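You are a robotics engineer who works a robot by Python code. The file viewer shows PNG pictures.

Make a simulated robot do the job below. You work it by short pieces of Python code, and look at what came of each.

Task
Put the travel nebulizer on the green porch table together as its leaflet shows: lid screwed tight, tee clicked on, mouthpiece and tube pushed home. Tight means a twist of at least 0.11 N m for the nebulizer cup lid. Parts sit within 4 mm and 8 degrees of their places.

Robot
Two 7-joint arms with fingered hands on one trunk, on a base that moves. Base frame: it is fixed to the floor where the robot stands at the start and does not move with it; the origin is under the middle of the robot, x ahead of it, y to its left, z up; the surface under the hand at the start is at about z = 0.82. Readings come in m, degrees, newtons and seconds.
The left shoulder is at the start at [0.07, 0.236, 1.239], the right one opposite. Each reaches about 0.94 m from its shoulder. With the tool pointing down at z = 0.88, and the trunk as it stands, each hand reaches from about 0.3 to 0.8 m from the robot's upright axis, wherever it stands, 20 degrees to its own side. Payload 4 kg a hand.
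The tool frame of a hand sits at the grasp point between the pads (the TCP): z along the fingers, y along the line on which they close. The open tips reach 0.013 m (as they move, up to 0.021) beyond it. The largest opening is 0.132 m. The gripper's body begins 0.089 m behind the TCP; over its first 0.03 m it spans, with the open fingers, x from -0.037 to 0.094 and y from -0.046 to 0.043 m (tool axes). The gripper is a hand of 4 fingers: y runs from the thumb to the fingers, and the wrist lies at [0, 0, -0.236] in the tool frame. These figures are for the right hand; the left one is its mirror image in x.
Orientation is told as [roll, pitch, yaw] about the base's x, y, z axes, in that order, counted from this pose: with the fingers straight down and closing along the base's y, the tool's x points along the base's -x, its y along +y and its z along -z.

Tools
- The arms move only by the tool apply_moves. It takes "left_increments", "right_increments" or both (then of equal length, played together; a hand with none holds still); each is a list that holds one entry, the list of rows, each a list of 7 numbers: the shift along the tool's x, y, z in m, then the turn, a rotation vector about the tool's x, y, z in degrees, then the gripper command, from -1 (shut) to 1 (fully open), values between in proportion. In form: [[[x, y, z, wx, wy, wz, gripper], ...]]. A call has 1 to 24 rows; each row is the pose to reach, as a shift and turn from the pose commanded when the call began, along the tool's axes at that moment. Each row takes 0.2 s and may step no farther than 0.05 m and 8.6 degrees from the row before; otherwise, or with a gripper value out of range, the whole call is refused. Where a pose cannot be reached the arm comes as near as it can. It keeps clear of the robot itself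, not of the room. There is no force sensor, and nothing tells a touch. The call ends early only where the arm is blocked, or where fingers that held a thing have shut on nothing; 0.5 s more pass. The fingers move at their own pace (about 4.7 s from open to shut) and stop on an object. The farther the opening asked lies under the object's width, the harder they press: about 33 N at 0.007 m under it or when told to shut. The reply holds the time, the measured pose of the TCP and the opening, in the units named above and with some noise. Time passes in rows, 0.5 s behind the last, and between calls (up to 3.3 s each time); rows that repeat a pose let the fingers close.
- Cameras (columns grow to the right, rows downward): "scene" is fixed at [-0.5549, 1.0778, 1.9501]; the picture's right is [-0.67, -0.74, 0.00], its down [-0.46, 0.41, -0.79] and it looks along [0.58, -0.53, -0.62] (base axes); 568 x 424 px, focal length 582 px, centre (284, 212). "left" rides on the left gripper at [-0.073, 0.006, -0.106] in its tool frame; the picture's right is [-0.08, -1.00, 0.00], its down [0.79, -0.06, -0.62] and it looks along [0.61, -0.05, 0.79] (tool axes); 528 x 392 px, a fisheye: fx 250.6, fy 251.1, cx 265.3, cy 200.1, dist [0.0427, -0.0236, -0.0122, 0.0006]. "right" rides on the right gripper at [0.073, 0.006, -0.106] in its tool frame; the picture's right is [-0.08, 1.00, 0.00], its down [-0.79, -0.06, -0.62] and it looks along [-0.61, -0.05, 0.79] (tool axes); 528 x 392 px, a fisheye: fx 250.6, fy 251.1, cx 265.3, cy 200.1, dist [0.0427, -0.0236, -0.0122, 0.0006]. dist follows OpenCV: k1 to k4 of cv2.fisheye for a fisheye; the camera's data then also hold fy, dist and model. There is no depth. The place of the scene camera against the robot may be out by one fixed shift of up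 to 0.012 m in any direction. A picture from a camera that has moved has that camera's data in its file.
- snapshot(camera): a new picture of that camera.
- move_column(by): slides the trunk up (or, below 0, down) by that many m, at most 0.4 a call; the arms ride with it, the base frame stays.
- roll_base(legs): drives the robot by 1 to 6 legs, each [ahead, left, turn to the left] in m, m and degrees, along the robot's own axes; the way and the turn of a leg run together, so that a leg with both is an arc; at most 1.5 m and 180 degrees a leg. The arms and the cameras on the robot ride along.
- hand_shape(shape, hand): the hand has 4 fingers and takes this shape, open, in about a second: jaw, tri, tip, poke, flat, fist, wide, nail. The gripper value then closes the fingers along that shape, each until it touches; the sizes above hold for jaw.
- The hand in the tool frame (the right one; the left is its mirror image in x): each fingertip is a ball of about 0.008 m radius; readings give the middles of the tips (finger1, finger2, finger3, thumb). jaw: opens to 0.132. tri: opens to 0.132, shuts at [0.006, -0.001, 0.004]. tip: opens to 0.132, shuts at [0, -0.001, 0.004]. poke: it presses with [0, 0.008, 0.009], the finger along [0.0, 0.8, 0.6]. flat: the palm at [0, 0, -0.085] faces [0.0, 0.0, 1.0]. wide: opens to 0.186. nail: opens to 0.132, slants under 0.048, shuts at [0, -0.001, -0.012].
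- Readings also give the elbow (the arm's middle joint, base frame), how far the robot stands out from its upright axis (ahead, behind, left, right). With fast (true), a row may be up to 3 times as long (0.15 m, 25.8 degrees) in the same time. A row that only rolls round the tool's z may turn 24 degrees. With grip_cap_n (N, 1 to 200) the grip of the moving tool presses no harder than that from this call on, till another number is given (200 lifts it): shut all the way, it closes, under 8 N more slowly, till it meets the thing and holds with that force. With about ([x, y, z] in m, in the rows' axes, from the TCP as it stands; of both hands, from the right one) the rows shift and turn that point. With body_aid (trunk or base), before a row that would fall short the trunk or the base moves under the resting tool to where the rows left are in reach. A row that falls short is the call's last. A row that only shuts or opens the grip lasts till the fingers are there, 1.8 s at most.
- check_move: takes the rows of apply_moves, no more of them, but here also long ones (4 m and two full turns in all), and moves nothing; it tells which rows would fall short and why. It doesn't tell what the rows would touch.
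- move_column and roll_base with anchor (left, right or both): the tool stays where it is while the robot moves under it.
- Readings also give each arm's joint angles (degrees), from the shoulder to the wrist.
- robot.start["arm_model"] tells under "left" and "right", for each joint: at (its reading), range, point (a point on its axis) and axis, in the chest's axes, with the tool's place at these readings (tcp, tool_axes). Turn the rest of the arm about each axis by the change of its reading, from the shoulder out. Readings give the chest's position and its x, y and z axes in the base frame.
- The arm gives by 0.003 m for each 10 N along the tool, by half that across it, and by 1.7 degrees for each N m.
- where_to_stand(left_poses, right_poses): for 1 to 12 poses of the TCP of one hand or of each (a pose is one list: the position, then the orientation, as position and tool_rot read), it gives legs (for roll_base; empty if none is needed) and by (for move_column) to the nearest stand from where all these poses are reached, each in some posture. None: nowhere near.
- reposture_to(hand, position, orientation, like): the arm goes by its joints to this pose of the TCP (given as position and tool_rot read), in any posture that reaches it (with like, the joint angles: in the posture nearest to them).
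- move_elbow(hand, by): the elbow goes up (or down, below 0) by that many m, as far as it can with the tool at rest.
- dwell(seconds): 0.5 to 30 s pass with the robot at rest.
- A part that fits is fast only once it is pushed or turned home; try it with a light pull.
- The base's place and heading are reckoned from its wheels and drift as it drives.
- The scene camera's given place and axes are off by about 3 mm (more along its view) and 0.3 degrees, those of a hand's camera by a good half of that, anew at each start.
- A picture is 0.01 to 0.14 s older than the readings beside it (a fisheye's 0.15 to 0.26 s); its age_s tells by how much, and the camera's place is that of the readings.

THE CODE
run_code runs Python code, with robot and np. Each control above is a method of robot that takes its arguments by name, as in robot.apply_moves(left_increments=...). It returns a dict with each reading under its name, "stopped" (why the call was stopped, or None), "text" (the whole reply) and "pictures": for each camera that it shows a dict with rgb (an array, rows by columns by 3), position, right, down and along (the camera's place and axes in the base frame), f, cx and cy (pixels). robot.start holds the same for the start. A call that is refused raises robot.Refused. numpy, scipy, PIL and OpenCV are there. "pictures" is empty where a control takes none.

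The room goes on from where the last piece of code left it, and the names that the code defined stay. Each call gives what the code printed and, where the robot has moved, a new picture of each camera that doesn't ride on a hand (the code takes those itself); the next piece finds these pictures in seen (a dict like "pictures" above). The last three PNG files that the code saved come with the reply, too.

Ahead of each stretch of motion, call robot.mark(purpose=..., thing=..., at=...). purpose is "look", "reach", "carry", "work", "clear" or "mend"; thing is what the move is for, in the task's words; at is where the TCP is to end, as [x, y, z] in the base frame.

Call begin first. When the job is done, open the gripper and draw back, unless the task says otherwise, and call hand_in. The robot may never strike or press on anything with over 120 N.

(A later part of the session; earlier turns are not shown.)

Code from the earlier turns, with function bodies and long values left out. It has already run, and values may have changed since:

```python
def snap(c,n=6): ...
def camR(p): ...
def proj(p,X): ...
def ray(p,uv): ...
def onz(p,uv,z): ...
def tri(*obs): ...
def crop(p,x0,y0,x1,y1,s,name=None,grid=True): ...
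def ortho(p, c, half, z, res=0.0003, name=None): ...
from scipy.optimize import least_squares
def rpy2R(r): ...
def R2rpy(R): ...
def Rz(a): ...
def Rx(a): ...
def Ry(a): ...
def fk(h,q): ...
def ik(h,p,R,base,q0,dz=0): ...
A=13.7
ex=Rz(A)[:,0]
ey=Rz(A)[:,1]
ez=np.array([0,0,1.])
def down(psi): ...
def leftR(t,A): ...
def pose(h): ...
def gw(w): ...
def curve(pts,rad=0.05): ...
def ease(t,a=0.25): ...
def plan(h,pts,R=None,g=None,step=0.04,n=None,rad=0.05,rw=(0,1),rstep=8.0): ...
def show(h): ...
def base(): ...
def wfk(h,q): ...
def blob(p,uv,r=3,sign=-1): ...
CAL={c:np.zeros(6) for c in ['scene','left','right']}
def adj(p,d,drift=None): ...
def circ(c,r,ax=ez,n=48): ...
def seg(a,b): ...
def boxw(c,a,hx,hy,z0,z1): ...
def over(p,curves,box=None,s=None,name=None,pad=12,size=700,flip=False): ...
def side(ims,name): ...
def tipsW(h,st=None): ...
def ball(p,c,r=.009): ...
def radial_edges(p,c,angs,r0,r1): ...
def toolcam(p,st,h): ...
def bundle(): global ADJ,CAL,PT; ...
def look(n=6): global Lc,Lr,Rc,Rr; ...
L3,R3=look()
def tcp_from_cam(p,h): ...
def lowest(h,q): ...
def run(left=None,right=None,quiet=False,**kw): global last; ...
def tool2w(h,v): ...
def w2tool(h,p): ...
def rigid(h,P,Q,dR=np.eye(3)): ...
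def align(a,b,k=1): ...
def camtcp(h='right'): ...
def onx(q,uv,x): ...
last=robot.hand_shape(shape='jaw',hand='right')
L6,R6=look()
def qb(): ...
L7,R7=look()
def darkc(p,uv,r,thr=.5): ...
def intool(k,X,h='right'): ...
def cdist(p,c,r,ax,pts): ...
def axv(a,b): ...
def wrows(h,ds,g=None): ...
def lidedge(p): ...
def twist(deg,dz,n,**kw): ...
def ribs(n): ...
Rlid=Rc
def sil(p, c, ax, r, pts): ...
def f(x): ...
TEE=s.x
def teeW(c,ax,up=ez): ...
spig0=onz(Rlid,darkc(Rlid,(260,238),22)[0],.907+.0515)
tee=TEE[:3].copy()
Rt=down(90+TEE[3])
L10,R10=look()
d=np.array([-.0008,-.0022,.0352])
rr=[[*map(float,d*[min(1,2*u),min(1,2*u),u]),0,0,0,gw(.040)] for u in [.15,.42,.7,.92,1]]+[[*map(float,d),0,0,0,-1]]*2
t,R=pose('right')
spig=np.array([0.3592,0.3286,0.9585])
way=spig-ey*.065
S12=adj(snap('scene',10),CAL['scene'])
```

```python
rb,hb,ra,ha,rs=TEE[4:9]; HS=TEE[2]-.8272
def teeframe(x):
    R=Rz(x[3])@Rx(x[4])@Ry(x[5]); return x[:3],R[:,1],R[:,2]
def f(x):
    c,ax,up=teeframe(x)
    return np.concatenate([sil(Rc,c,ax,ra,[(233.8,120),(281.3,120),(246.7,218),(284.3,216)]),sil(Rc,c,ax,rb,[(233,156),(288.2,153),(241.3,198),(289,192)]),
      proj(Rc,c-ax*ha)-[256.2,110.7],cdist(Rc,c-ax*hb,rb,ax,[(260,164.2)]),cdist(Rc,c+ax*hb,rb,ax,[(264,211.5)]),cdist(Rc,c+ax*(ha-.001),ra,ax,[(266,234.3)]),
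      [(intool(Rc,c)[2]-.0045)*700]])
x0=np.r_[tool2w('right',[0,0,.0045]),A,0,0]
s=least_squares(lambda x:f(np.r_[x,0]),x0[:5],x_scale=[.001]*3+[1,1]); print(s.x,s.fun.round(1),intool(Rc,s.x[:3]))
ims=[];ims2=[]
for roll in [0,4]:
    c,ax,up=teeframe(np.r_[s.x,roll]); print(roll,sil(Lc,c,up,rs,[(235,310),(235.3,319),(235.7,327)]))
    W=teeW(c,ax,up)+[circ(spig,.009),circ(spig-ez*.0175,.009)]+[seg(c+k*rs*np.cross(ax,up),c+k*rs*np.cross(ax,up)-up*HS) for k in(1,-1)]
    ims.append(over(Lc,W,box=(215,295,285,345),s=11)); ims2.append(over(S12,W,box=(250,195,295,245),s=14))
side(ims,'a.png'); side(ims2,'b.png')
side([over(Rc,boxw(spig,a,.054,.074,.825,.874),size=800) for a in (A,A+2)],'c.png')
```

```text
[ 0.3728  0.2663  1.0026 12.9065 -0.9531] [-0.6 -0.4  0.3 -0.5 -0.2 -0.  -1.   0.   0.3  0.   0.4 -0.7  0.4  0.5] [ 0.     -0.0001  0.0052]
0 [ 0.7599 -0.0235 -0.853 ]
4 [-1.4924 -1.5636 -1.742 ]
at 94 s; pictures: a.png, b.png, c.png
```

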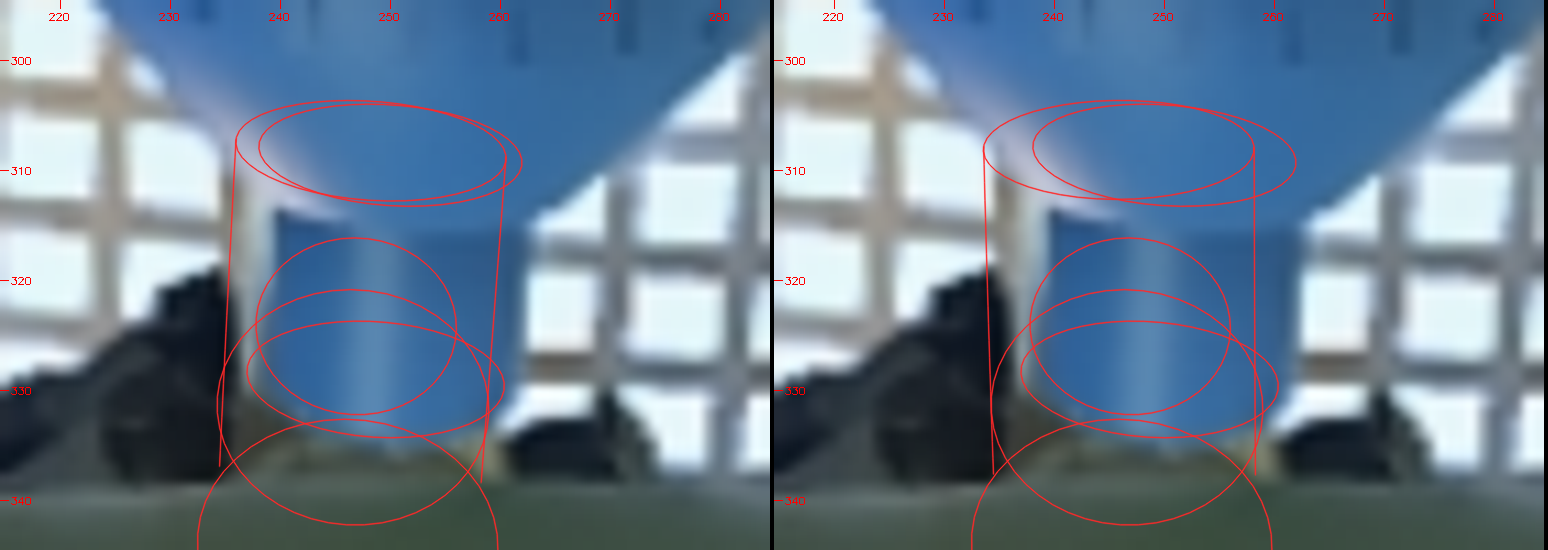

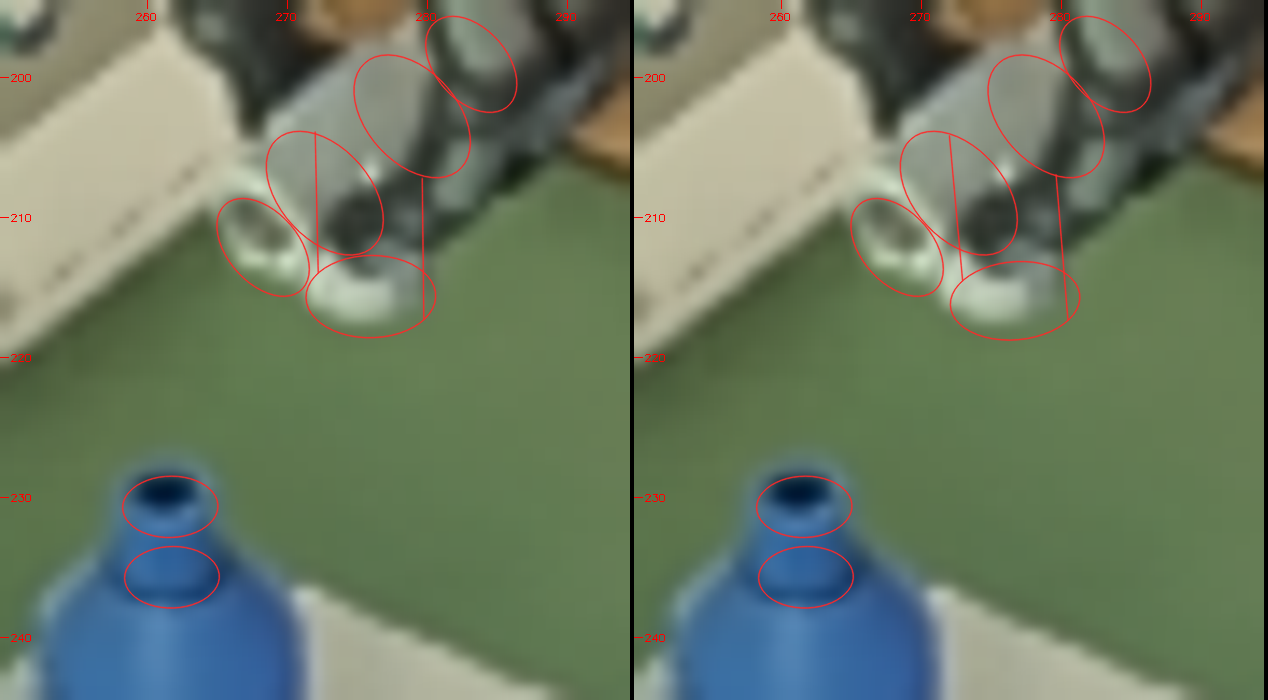

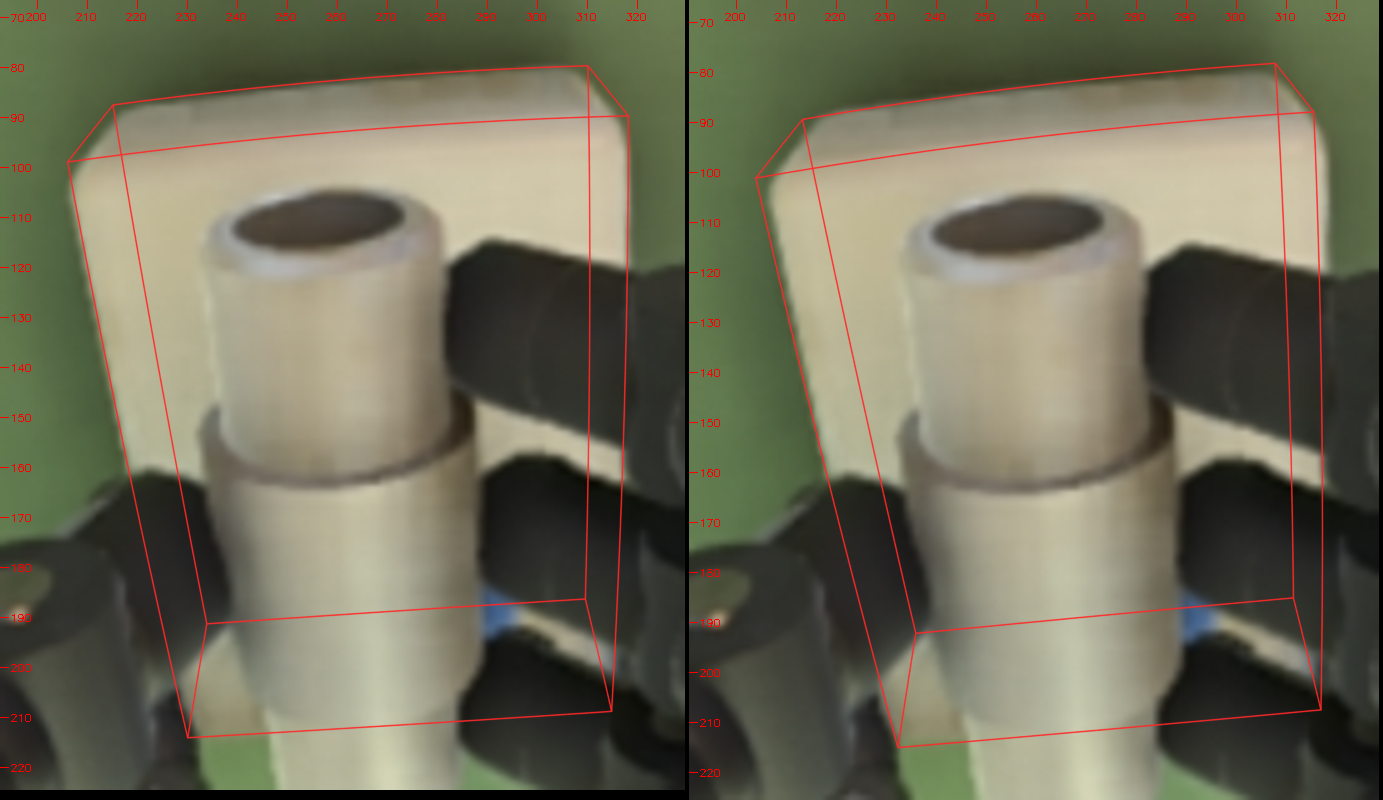

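```python
c,ax,up=teeframe(np.r_[s.x[:4],-0.4,1.0]); sb=c-up*HS; SBt=intool(Rc,sb); TCt=intool(Rc,c)
dR=Rz(A-s.x[3])@align(up,ez)
t,R=rigid('right',sb,spig+ez*.0025,dR)
run(right=plan('right',[t+ez*.004-ey*.015,t],R,n=6,rad=.01))
look(); S13=adj(snap('scene',10),CAL['scene'])
side([crop(Lc,215,295,285,345,13),crop(Rc,170,80,360,260,4)],'a.png'); crop(S13,240,200,290,255,14,'b.png')
over(Rc,[circ(np.r_[spig[:2],.927],.0255),circ(np.r_[spig[:2],.907],.0255)]+boxw(spig,A,.054,.074,.825,.874),size=900,name='c.png')
print(intool(Rc,spig),SBt)
```

```text
right [0.3605, 0.3283, 1.0007] [-1.1, -0.2, 104.2] w 0.0207 q [116.4, 11.8, -110.1, 101.2, -70.6, 21.2, -6.1]
   tips [[0.0237, 0.0166, 0.0051], [-0.0004, 0.0192, 0.0043], [-0.0232, 0.0161, 0.0048], [0.0004, -0.0201, 0.0036]]
[-0.0013 -0.0003  0.0405] [0.0003 0.0005 0.0401]
at 96 s; pictures: scene, a.png, b.png, c.png
```

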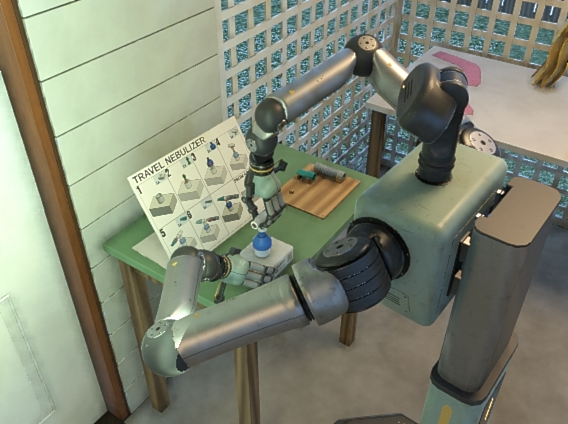

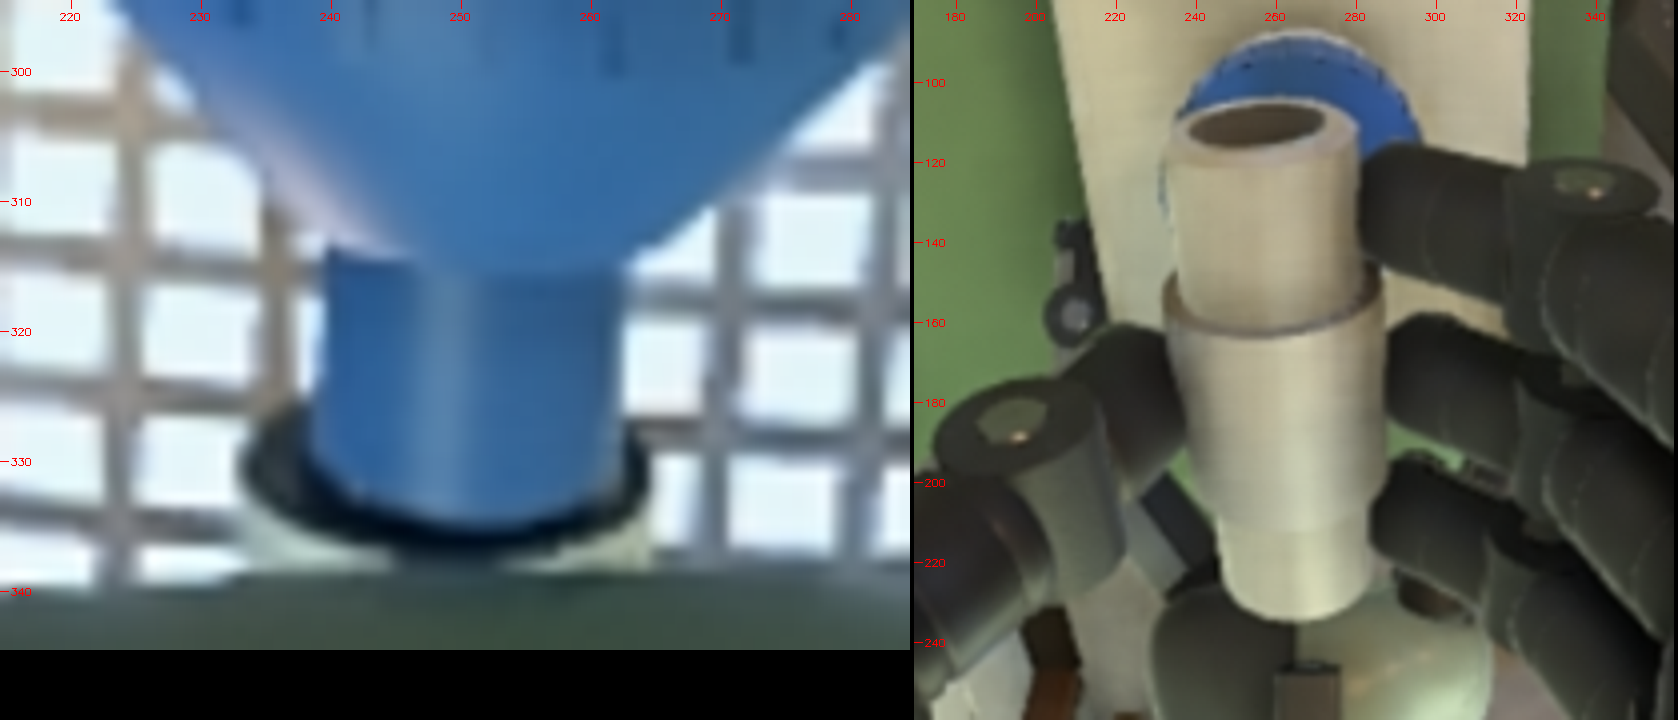

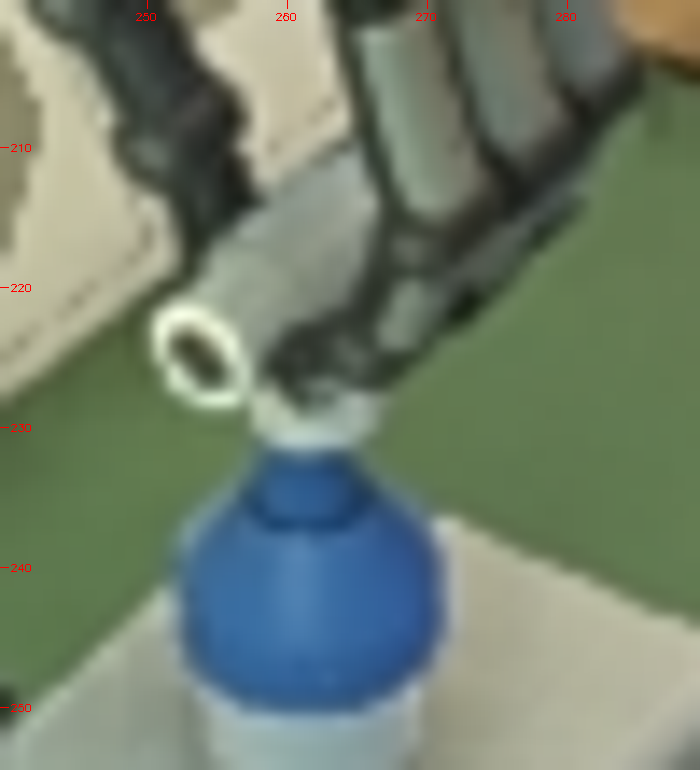

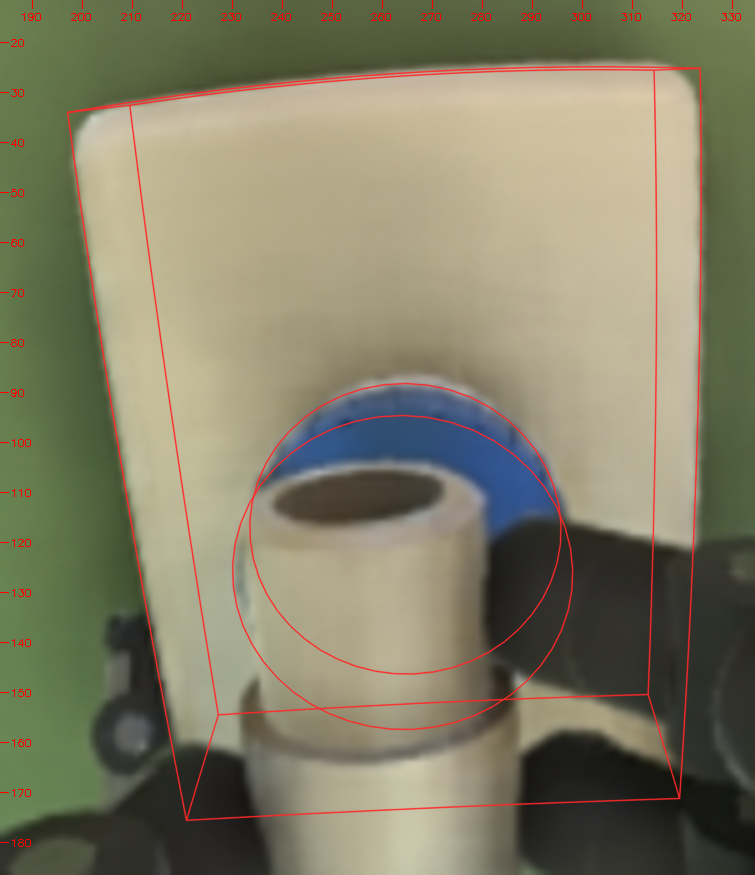

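```python
d=.0011*ex+.0012*ey; c0=camtcp()[0]; z0=(c0[2]+last['right_position'][2])/2
robot.mark(purpose='work',thing='tee',at=[spig[0],spig[1],0.981])
run(right=wrows('right',[d-ez*z for z in [.0005,.003,.006,.010,.014,.017,.0195]]),grip_cap_n=30)
print(camtcp()[0]-c0)
look()
side([crop(Lc,215,285,285,345,12),crop(Rc,170,80,360,260,4)],'a.png')
```

```text
right [0.3592, 0.3289, 0.981] [-1.1, -0.3, 104.2] w 0.0207 q [114.3, 11.6, -111.0, 101.0, -69.4, 19.2, -6.1]
   tips [[0.0233, 0.0164, 0.0049], [0.0003, 0.0183, 0.0055], [-0.0232, 0.0161, 0.0048], [-0.0002, -0.0187, 0.0026]]
[ 0.0014  0.0012 -0.0179]
at 97 s; pictures: scene, a.png
```

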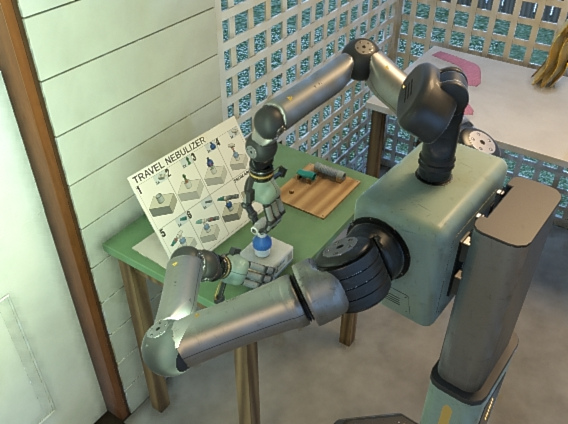

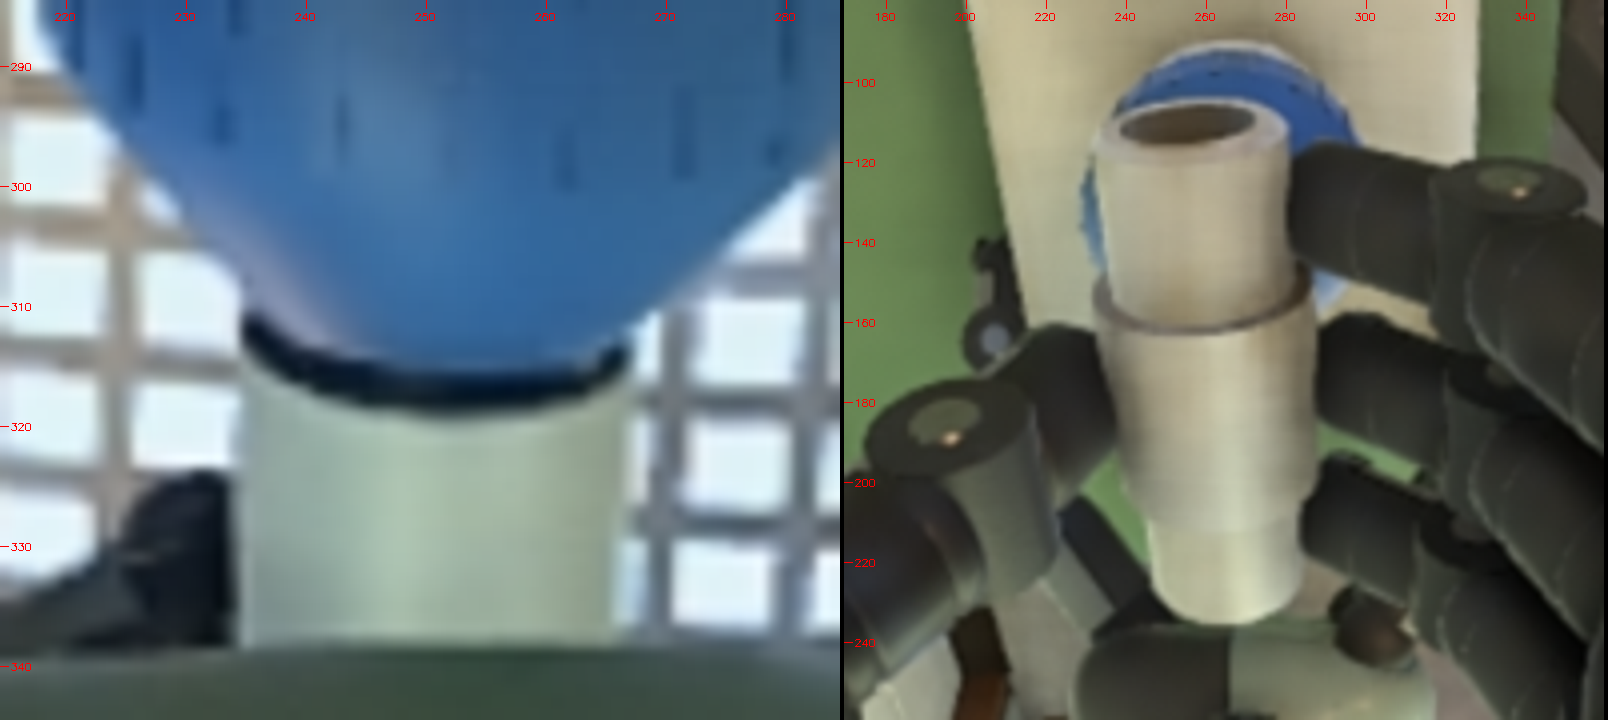

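```python
c0=camtcp()[0]; La=Lc
run(right=wrows('right',[-ez*z for z in [.002,.004,.006,.007]]))
print(camtcp()[0]-c0)
look()
side([crop(Lc,215,285,285,345,12),crop(Rc,170,80,360,260,4)],'a.png')
```

```text
right [0.3601, 0.3299, 0.9793] [-1.2, -0.3, 104.2] w 0.0205 q [114.0, 11.3, -111.2, 100.6, -69.3, 18.9, -6.3]
   tips [[0.0233, 0.0173, 0.005], [0.0003, 0.0183, 0.0055], [-0.0232, 0.0161, 0.0048], [-0.0002, -0.0187, 0.0026]]
[-0.0007  0.0002 -0.0022]
at 98 s; pictures: scene, a.png
```

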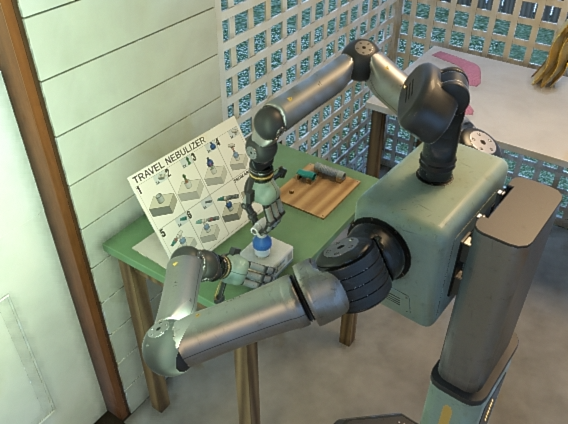

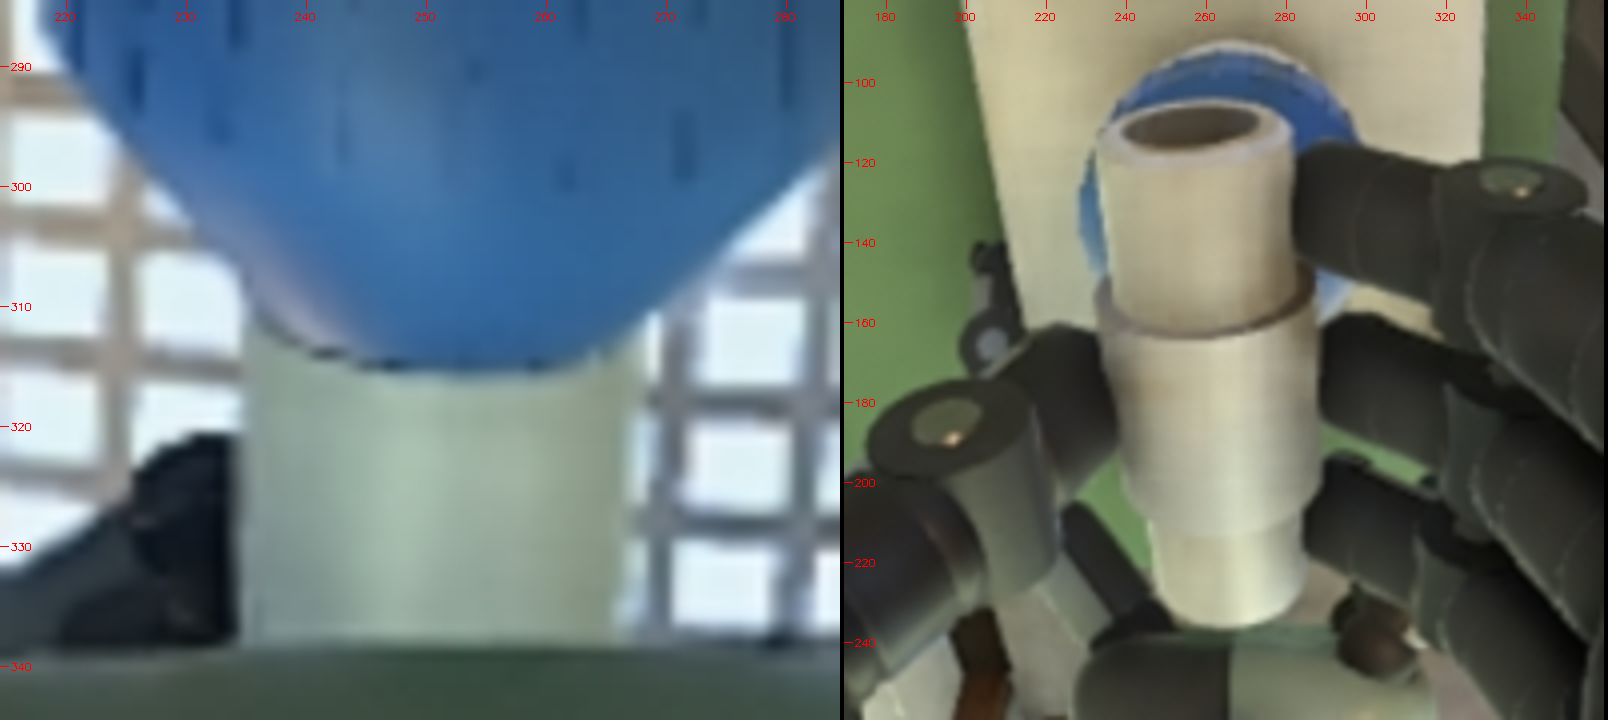

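```python
c0=camtcp()[0]; La=Lc; Ra=Rc
run(right=wrows('right',[ez*z for z in [.003,.006,.0077]]))
print(camtcp()[0]-c0)
look(); Lb=Lc; Rb=Rc
side([crop(Lc,215,285,285,345,12),crop(Rc,170,80,360,260,4)],'a.png')
```

```text
right [0.3597, 0.3291, 0.9807] [-1.0, -0.1, 104.3] w 0.0205 q [114.2, 11.4, -111.0, 100.8, -69.6, 19.2, -6.2]
   tips [[0.0233, 0.0173, 0.005], [0.0003, 0.0183, 0.0055], [-0.0232, 0.0161, 0.0048], [-0.0002, -0.0187, 0.0026]]
[ 0.0009 -0.0002  0.0001]
at 99 s; pictures: scene, a.png
```

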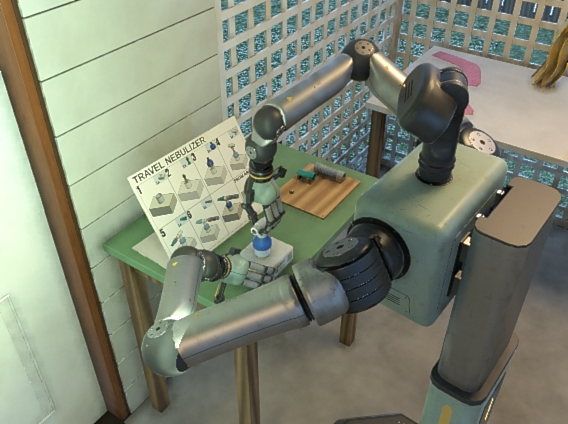

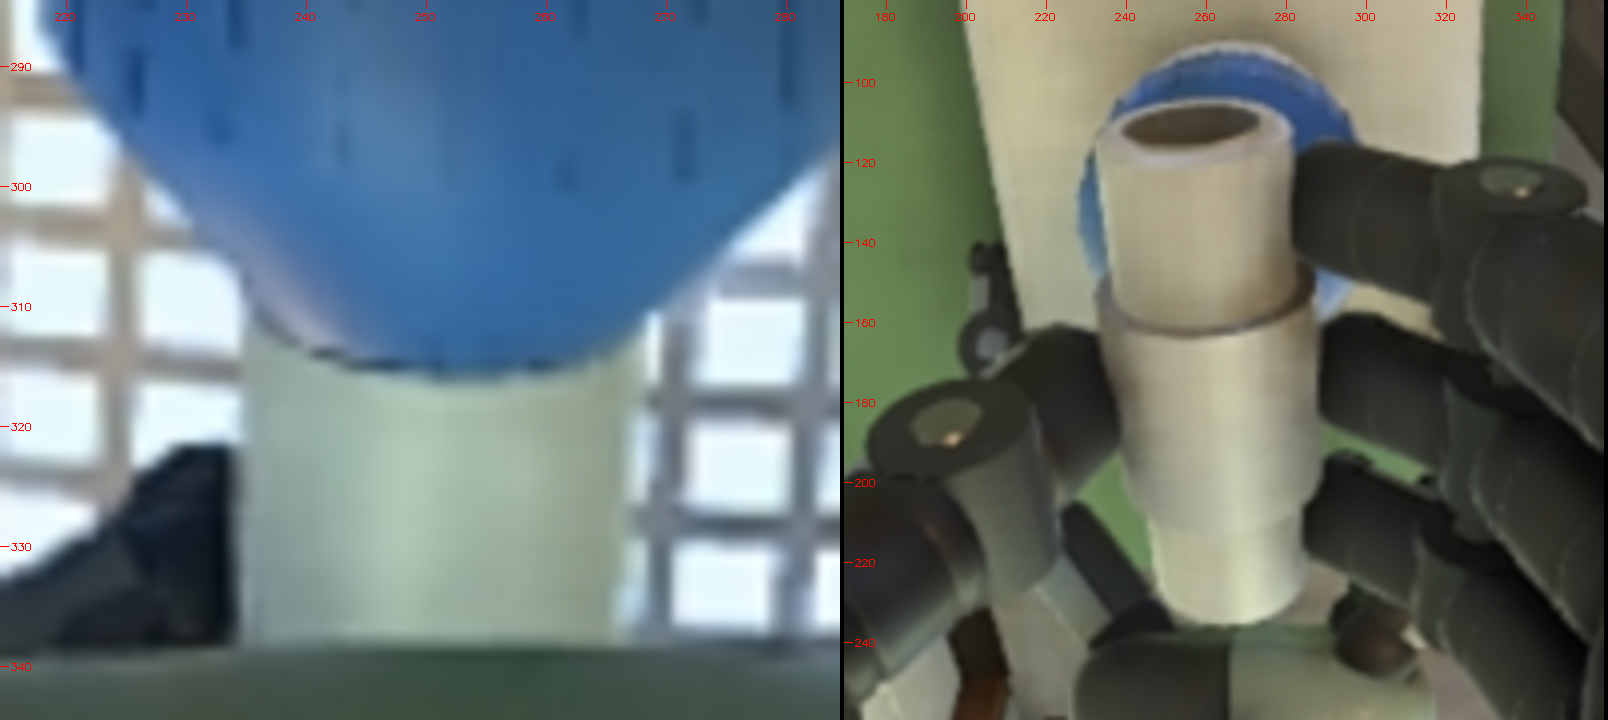

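```python
robot.mark(purpose='clear',thing='tee',at=[spig[0],spig[1],1.03])
run(right=[[0,0,0,0,0,0,gw(.046)]]); L14,R14=look()
print(camtcp()[0]-c0)
side([crop(Rb,200,80,330,250,5),crop(Rc,200,80,330,250,5),crop(Lc,225,295,275,345,8)],'a.png')
side([crop(R7,25,55,170,160,6),crop(R6,95,45,200,120,7)],'b.png')
side([crop(R10,180,0,315,40,7),crop(R3,115,175,195,265,7)],'c.png')
```

```text
right [0.3615, 0.3293, 0.9813] [-1.1, -0.1, 104.2] w 0.0452 q [114.4, 11.4, -110.9, 100.7, -69.7, 19.3, -6.2]
   tips [[0.0236, 0.0312, 0.0049], [-0.0004, 0.0312, 0.0055], [-0.023, 0.0311, 0.0052], [-0.0003, -0.0324, 0.004]]
[0.0018 0.0018 0.0036]
at 101 s; pictures: scene, a.png, b.png, c.png
```

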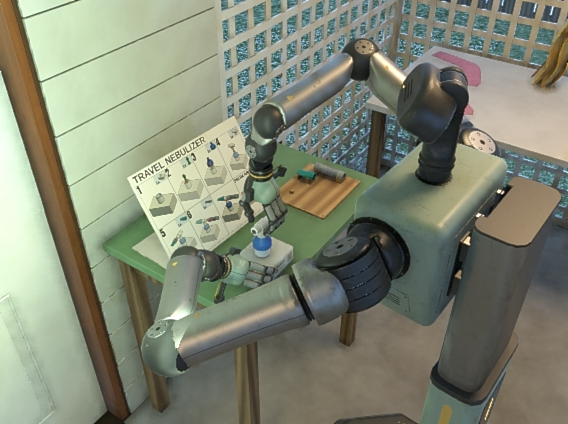

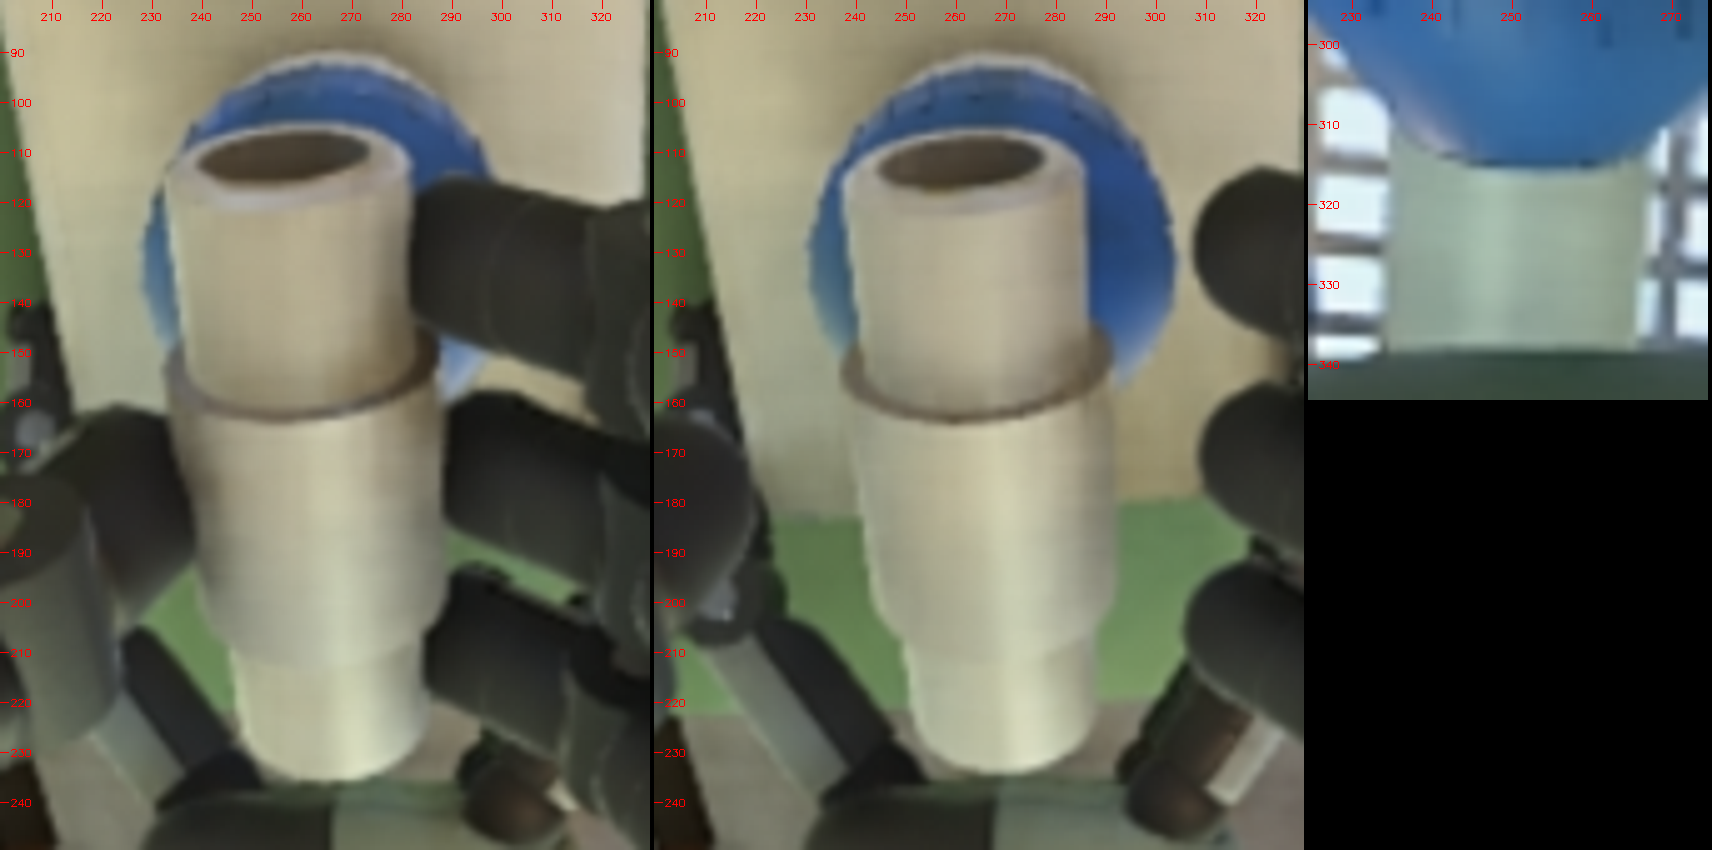

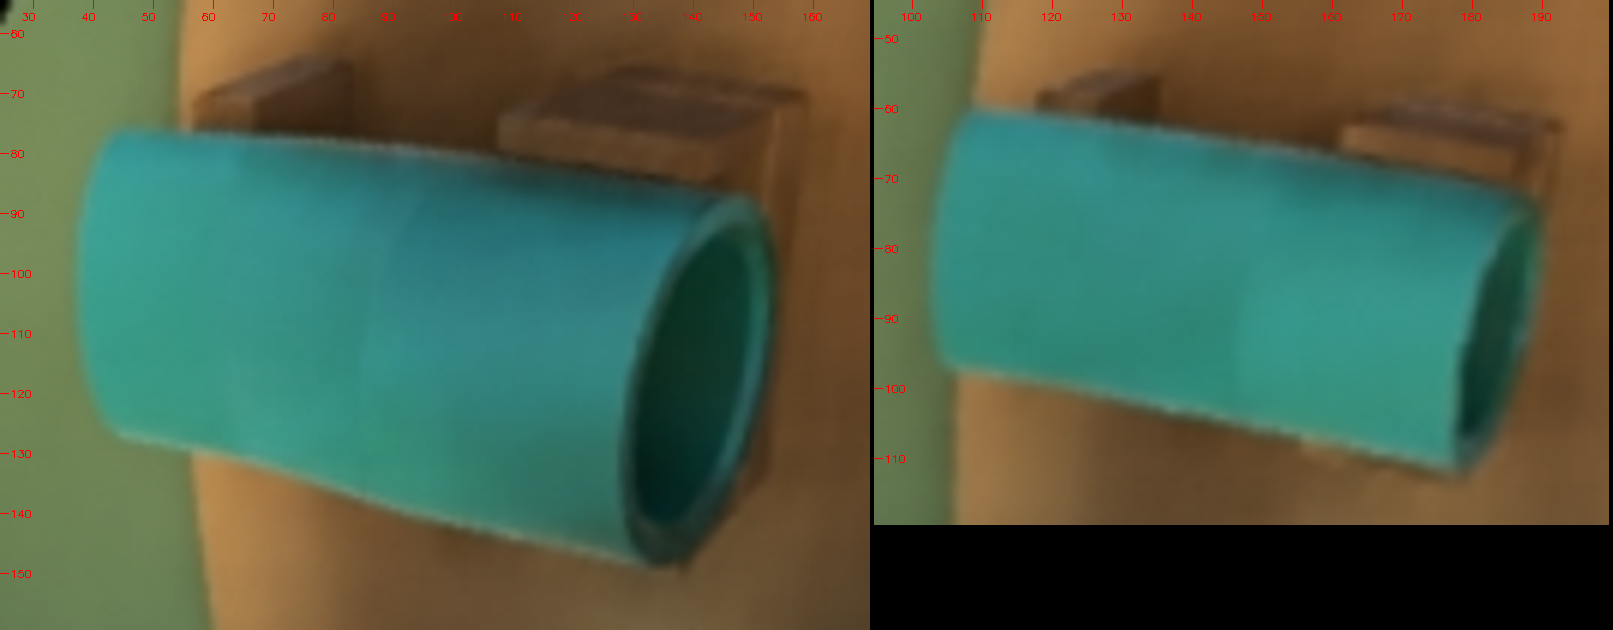

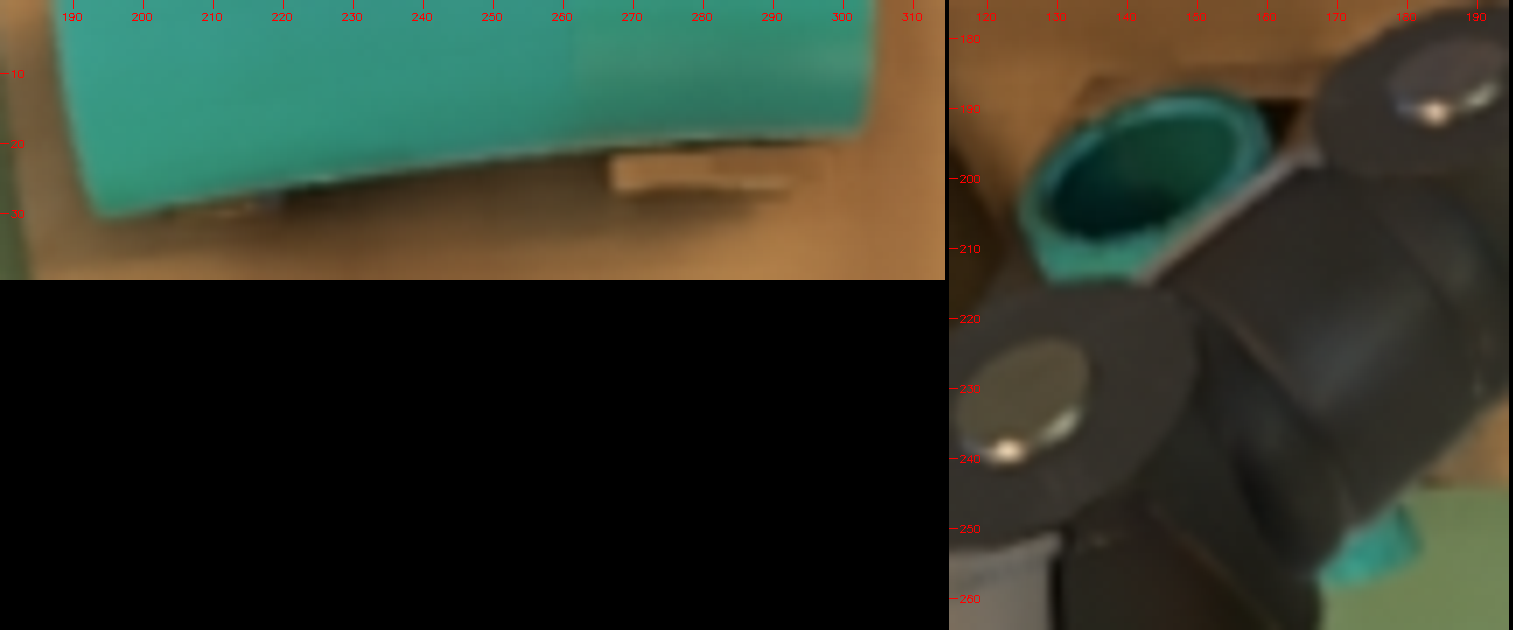

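```python
def f(x):
    c,ax,up=teeframe(np.r_[x,0])
    return np.concatenate([sil(Rc,c,ax,ra,[(237.7,120),(285.8,120),(250,218),(288,216)]),sil(Rc,c,ax,rb,[(237,156),(291.7,153),(245,198),(292.3,192)]),
      proj(Rc,c-ax*ha)-[260.8,112],cdist(Rc,c-ax*hb,rb,ax,[(263,164.2)]),cdist(Rc,c+ax*hb,rb,ax,[(267,212)]),cdist(Rc,c+ax*(ha-.001),ra,ax,[(269,234.3)]),
      cdist(Rc,c-up*(HS+.034),.0257,up,[(267,92.5)]),cdist(Rc,c-up*(HS+.015),.0257,up,[(230.5,132),(304.3,131)]),[(c[2]-.976)*700]])
s=least_squares(f,[.3592,.3286,.976,A,0],x_scale=[.001]*3+[1,1]); print('tee',s.x,s.fun.round(1)); TP=s.x.copy()
R10c=adj(R10,CAL['right'])
def f(x):
    c=x[:3]; ax=(Rz(x[3])@Ry(x[4]))[:,0]; r=x[5]
    return np.concatenate([cdist(ADJ['R7'],c,r,ax,[(127.8,130),(154,105),(147,87),(133,149)]),cdist(ADJ['R6'],c,r,ax,[(177.3,104),(190.5,80),(188,72),(177.5,112.5)]),cdist(ADJ['R3'],c,r,ax,[(124.7,205),(149,187.2),(160.5,196)]),
      sil(ADJ['R7'],c,ax,r,[(100,80.3),(140,86),(100,141.7),(125,147.5)]),sil(ADJ['R6'],c,ax,r,[(155,66.8),(180,71),(150,105.3),(172,110.5),(110,60),(106,97.3)]),sil(R10c,c,ax,r,[(265,19.8),(298,18.5),(196,30.3)]),[x[4]*.3]])
s=least_squares(f,[.55,-.06,.8625,A,0,.014],x_scale=[.001]*3+[1,1,.001]); print('mp',s.x,s.fun.round(1)); MP=s.x.copy()
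max_=Rz(MP[3])[:,0]; may=Rz(MP[3])[:,1]
def loc(X): return np.round([(X-MP[:3])@max_,(X-MP[:3])@may,X[2]-MP[2]],4)
for n,o in [('near wall far corner',[(ADJ['R7'],(108,73.5)),(ADJ['R6'],(161.5,62.3))]),('near wall near corner',[(ADJ['R7'],(144,78.5)),(ADJ['R6'],(186,65.7))]),('far wall',[(ADJ['R7'],(57,71)),(ADJ['R6'],(118,57.8))]),('far wall2',[(ADJ['R7'],(67,70.8)),(ADJ['R6'],(126.7,58))])]:
    X,e=tri(*o); print(n,loc(X),e)
for z in [0,.007]: print('far end',loc(onz(ADJ['R7'],(37.3,100),MP[2]+z)),loc(onz(ADJ['R6'],(102.7,85),MP[2]+z)),loc(onz(R10c,(188.3,5),MP[2]+z)))
for z in [-.012,-.009,-.006,-.003]: print(z,loc(onz(ADJ['R7'],(108,73.5),MP[2]+z)),loc(onz(ADJ['R6'],(161.5,62.3),MP[2]+z)),loc(onz(R10c,(267,27),MP[2]+z)))
side([crop(R7,70,0,400,80,5)],'a.png'); side([crop(R6,135,0,345,70,7)],'b.png')
```

```text
tee [ 0.3591  0.331   0.9759 14.0439 -0.1243] [-0.3 -0.1  0.4 -0.2 -0.  -0.1 -0.9 -0.   0.2 -0.   0.  -0.3  0.3  0.1 -0.   0.1 -0.1]
mp [ 0.5519 -0.0611  0.8492 13.6945 -0.1933  0.0143] [-0.4  0.2  0.3 -0.5 -0.1  0.1  0.1  1.4  0.9 -0.3  0.6 -0.1 -0.  -0.3 -0.1 -0.7 -0.5 -0.3  0.2 -0.1 -0.5 -0.3 -0.1  0.4 -0.1]
near wall far corner [ 0.0211 -0.0173 -0.0036] [array([0.1, 0.4]), array([-0. , -0.3])]
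near wall near corner [ 0.0036 -0.017  -0.0065] [array([-0.1, -0.6]), array([0.1, 0.4])]
far wall [ 0.0588 -0.0152 -0.0078] [array([0. , 0.2]), array([-0. , -0.2])]
far wall2 [ 0.0515 -0.0155 -0.0084] [array([0., 0.]), array([-0., -0.])]
far end [ 0.0685 -0.0009  0.    ] [0.0662 0.0055 0.    ] [ 0.0641 -0.0021  0.    ]
far end [ 0.0607 -0.0042  0.007 ] [0.0618 0.0031 0.007 ] [ 0.0622 -0.0012  0.007 ]
-0.012 [ 0.0264 -0.015  -0.012 ] [ 0.0241 -0.0153 -0.012 ] [ 0.0202  0.0184 -0.012 ]
-0.009 [ 0.0245 -0.0159 -0.009 ] [ 0.023  -0.0159 -0.009 ] [ 0.0202  0.0184 -0.009 ]
-0.006 [ 0.0226 -0.0167 -0.006 ] [ 0.0219 -0.0166 -0.006 ] [ 0.0203  0.0184 -0.006 ]
-0.003 [ 0.0208 -0.0176 -0.003 ] [ 0.0208 -0.0172 -0.003 ] [ 0.0203  0.0184 -0.003 ]
at 101 s; pictures: a.png, b.png
```

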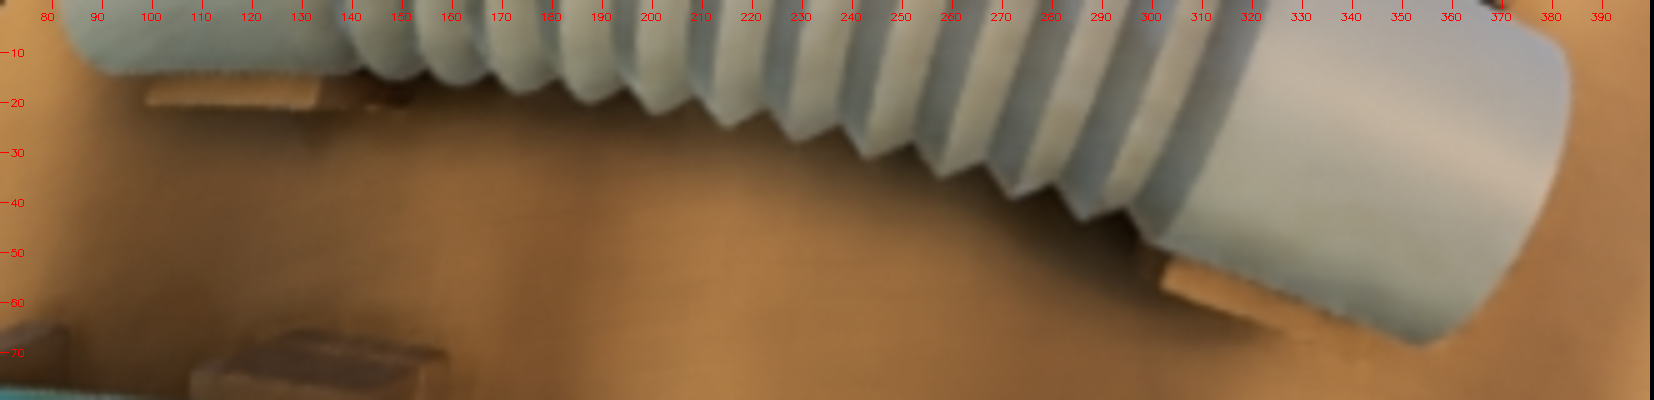

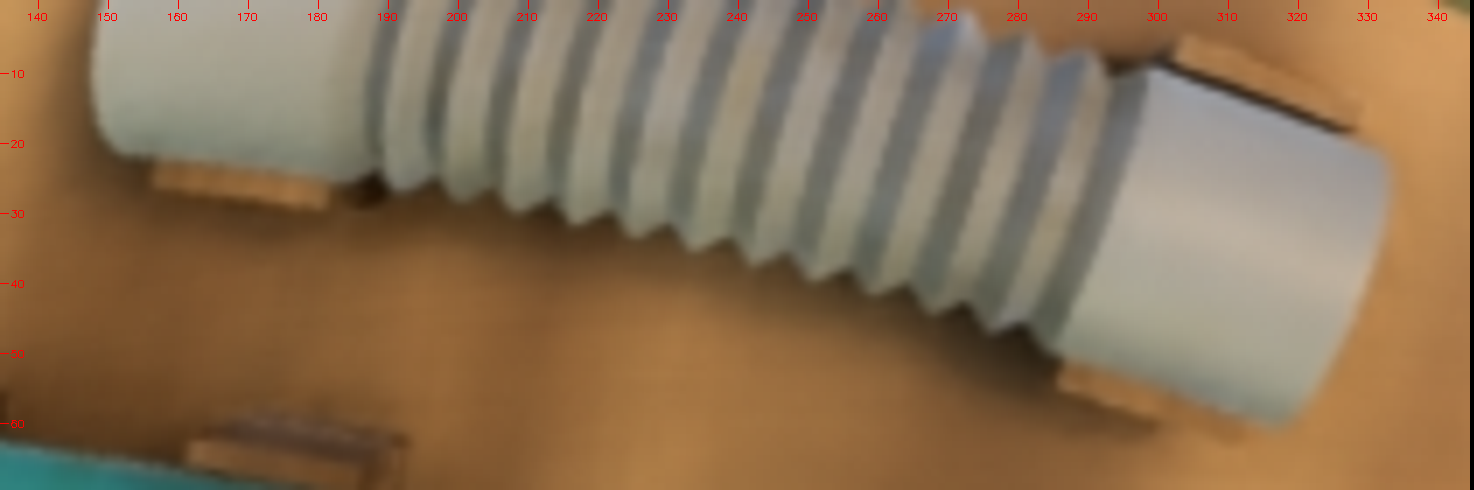

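```python
t,R=pose('right'); gM=MP[:3]+max_*.031; Rm=down(MP[3])
robot.mark(purpose='reach',thing='mouthpiece',at=(gM+ez*.008).tolist())
rr=plan('right',[np.r_[t[:2],1.03],np.r_[gM[:2]-.015*ex[:2],0.965],np.r_[gM[:2],0.895]],Rm,gw(.046),n=18,rad=.04,rw=(.15,.95))
run(right=rr)
L15,R15=look()
crop(Rc,0,0,528,392,2,'c.png'); crop(Rc,200,70,320,200,8,'a.png'); crop(Rc,90,50,210,200,7,'b.png')
print(intool(Rc,gM))
```

```text
right [0.5809, -0.0515, 0.8938] [0.0, -0.1, 13.8] w 0.0453 q [101.8, 36.1, -127.7, 55.4, -68.9, 24.9, 16.4]
   tips [[0.0236, 0.0312, 0.0049], [-0.0004, 0.0312, 0.0055], [-0.023, 0.0311, 0.0052], [-0.0003, -0.0324, 0.004]]
[-0.0008 -0.001   0.0437]
at 105 s; pictures: scene, c.png, a.png, b.png
```

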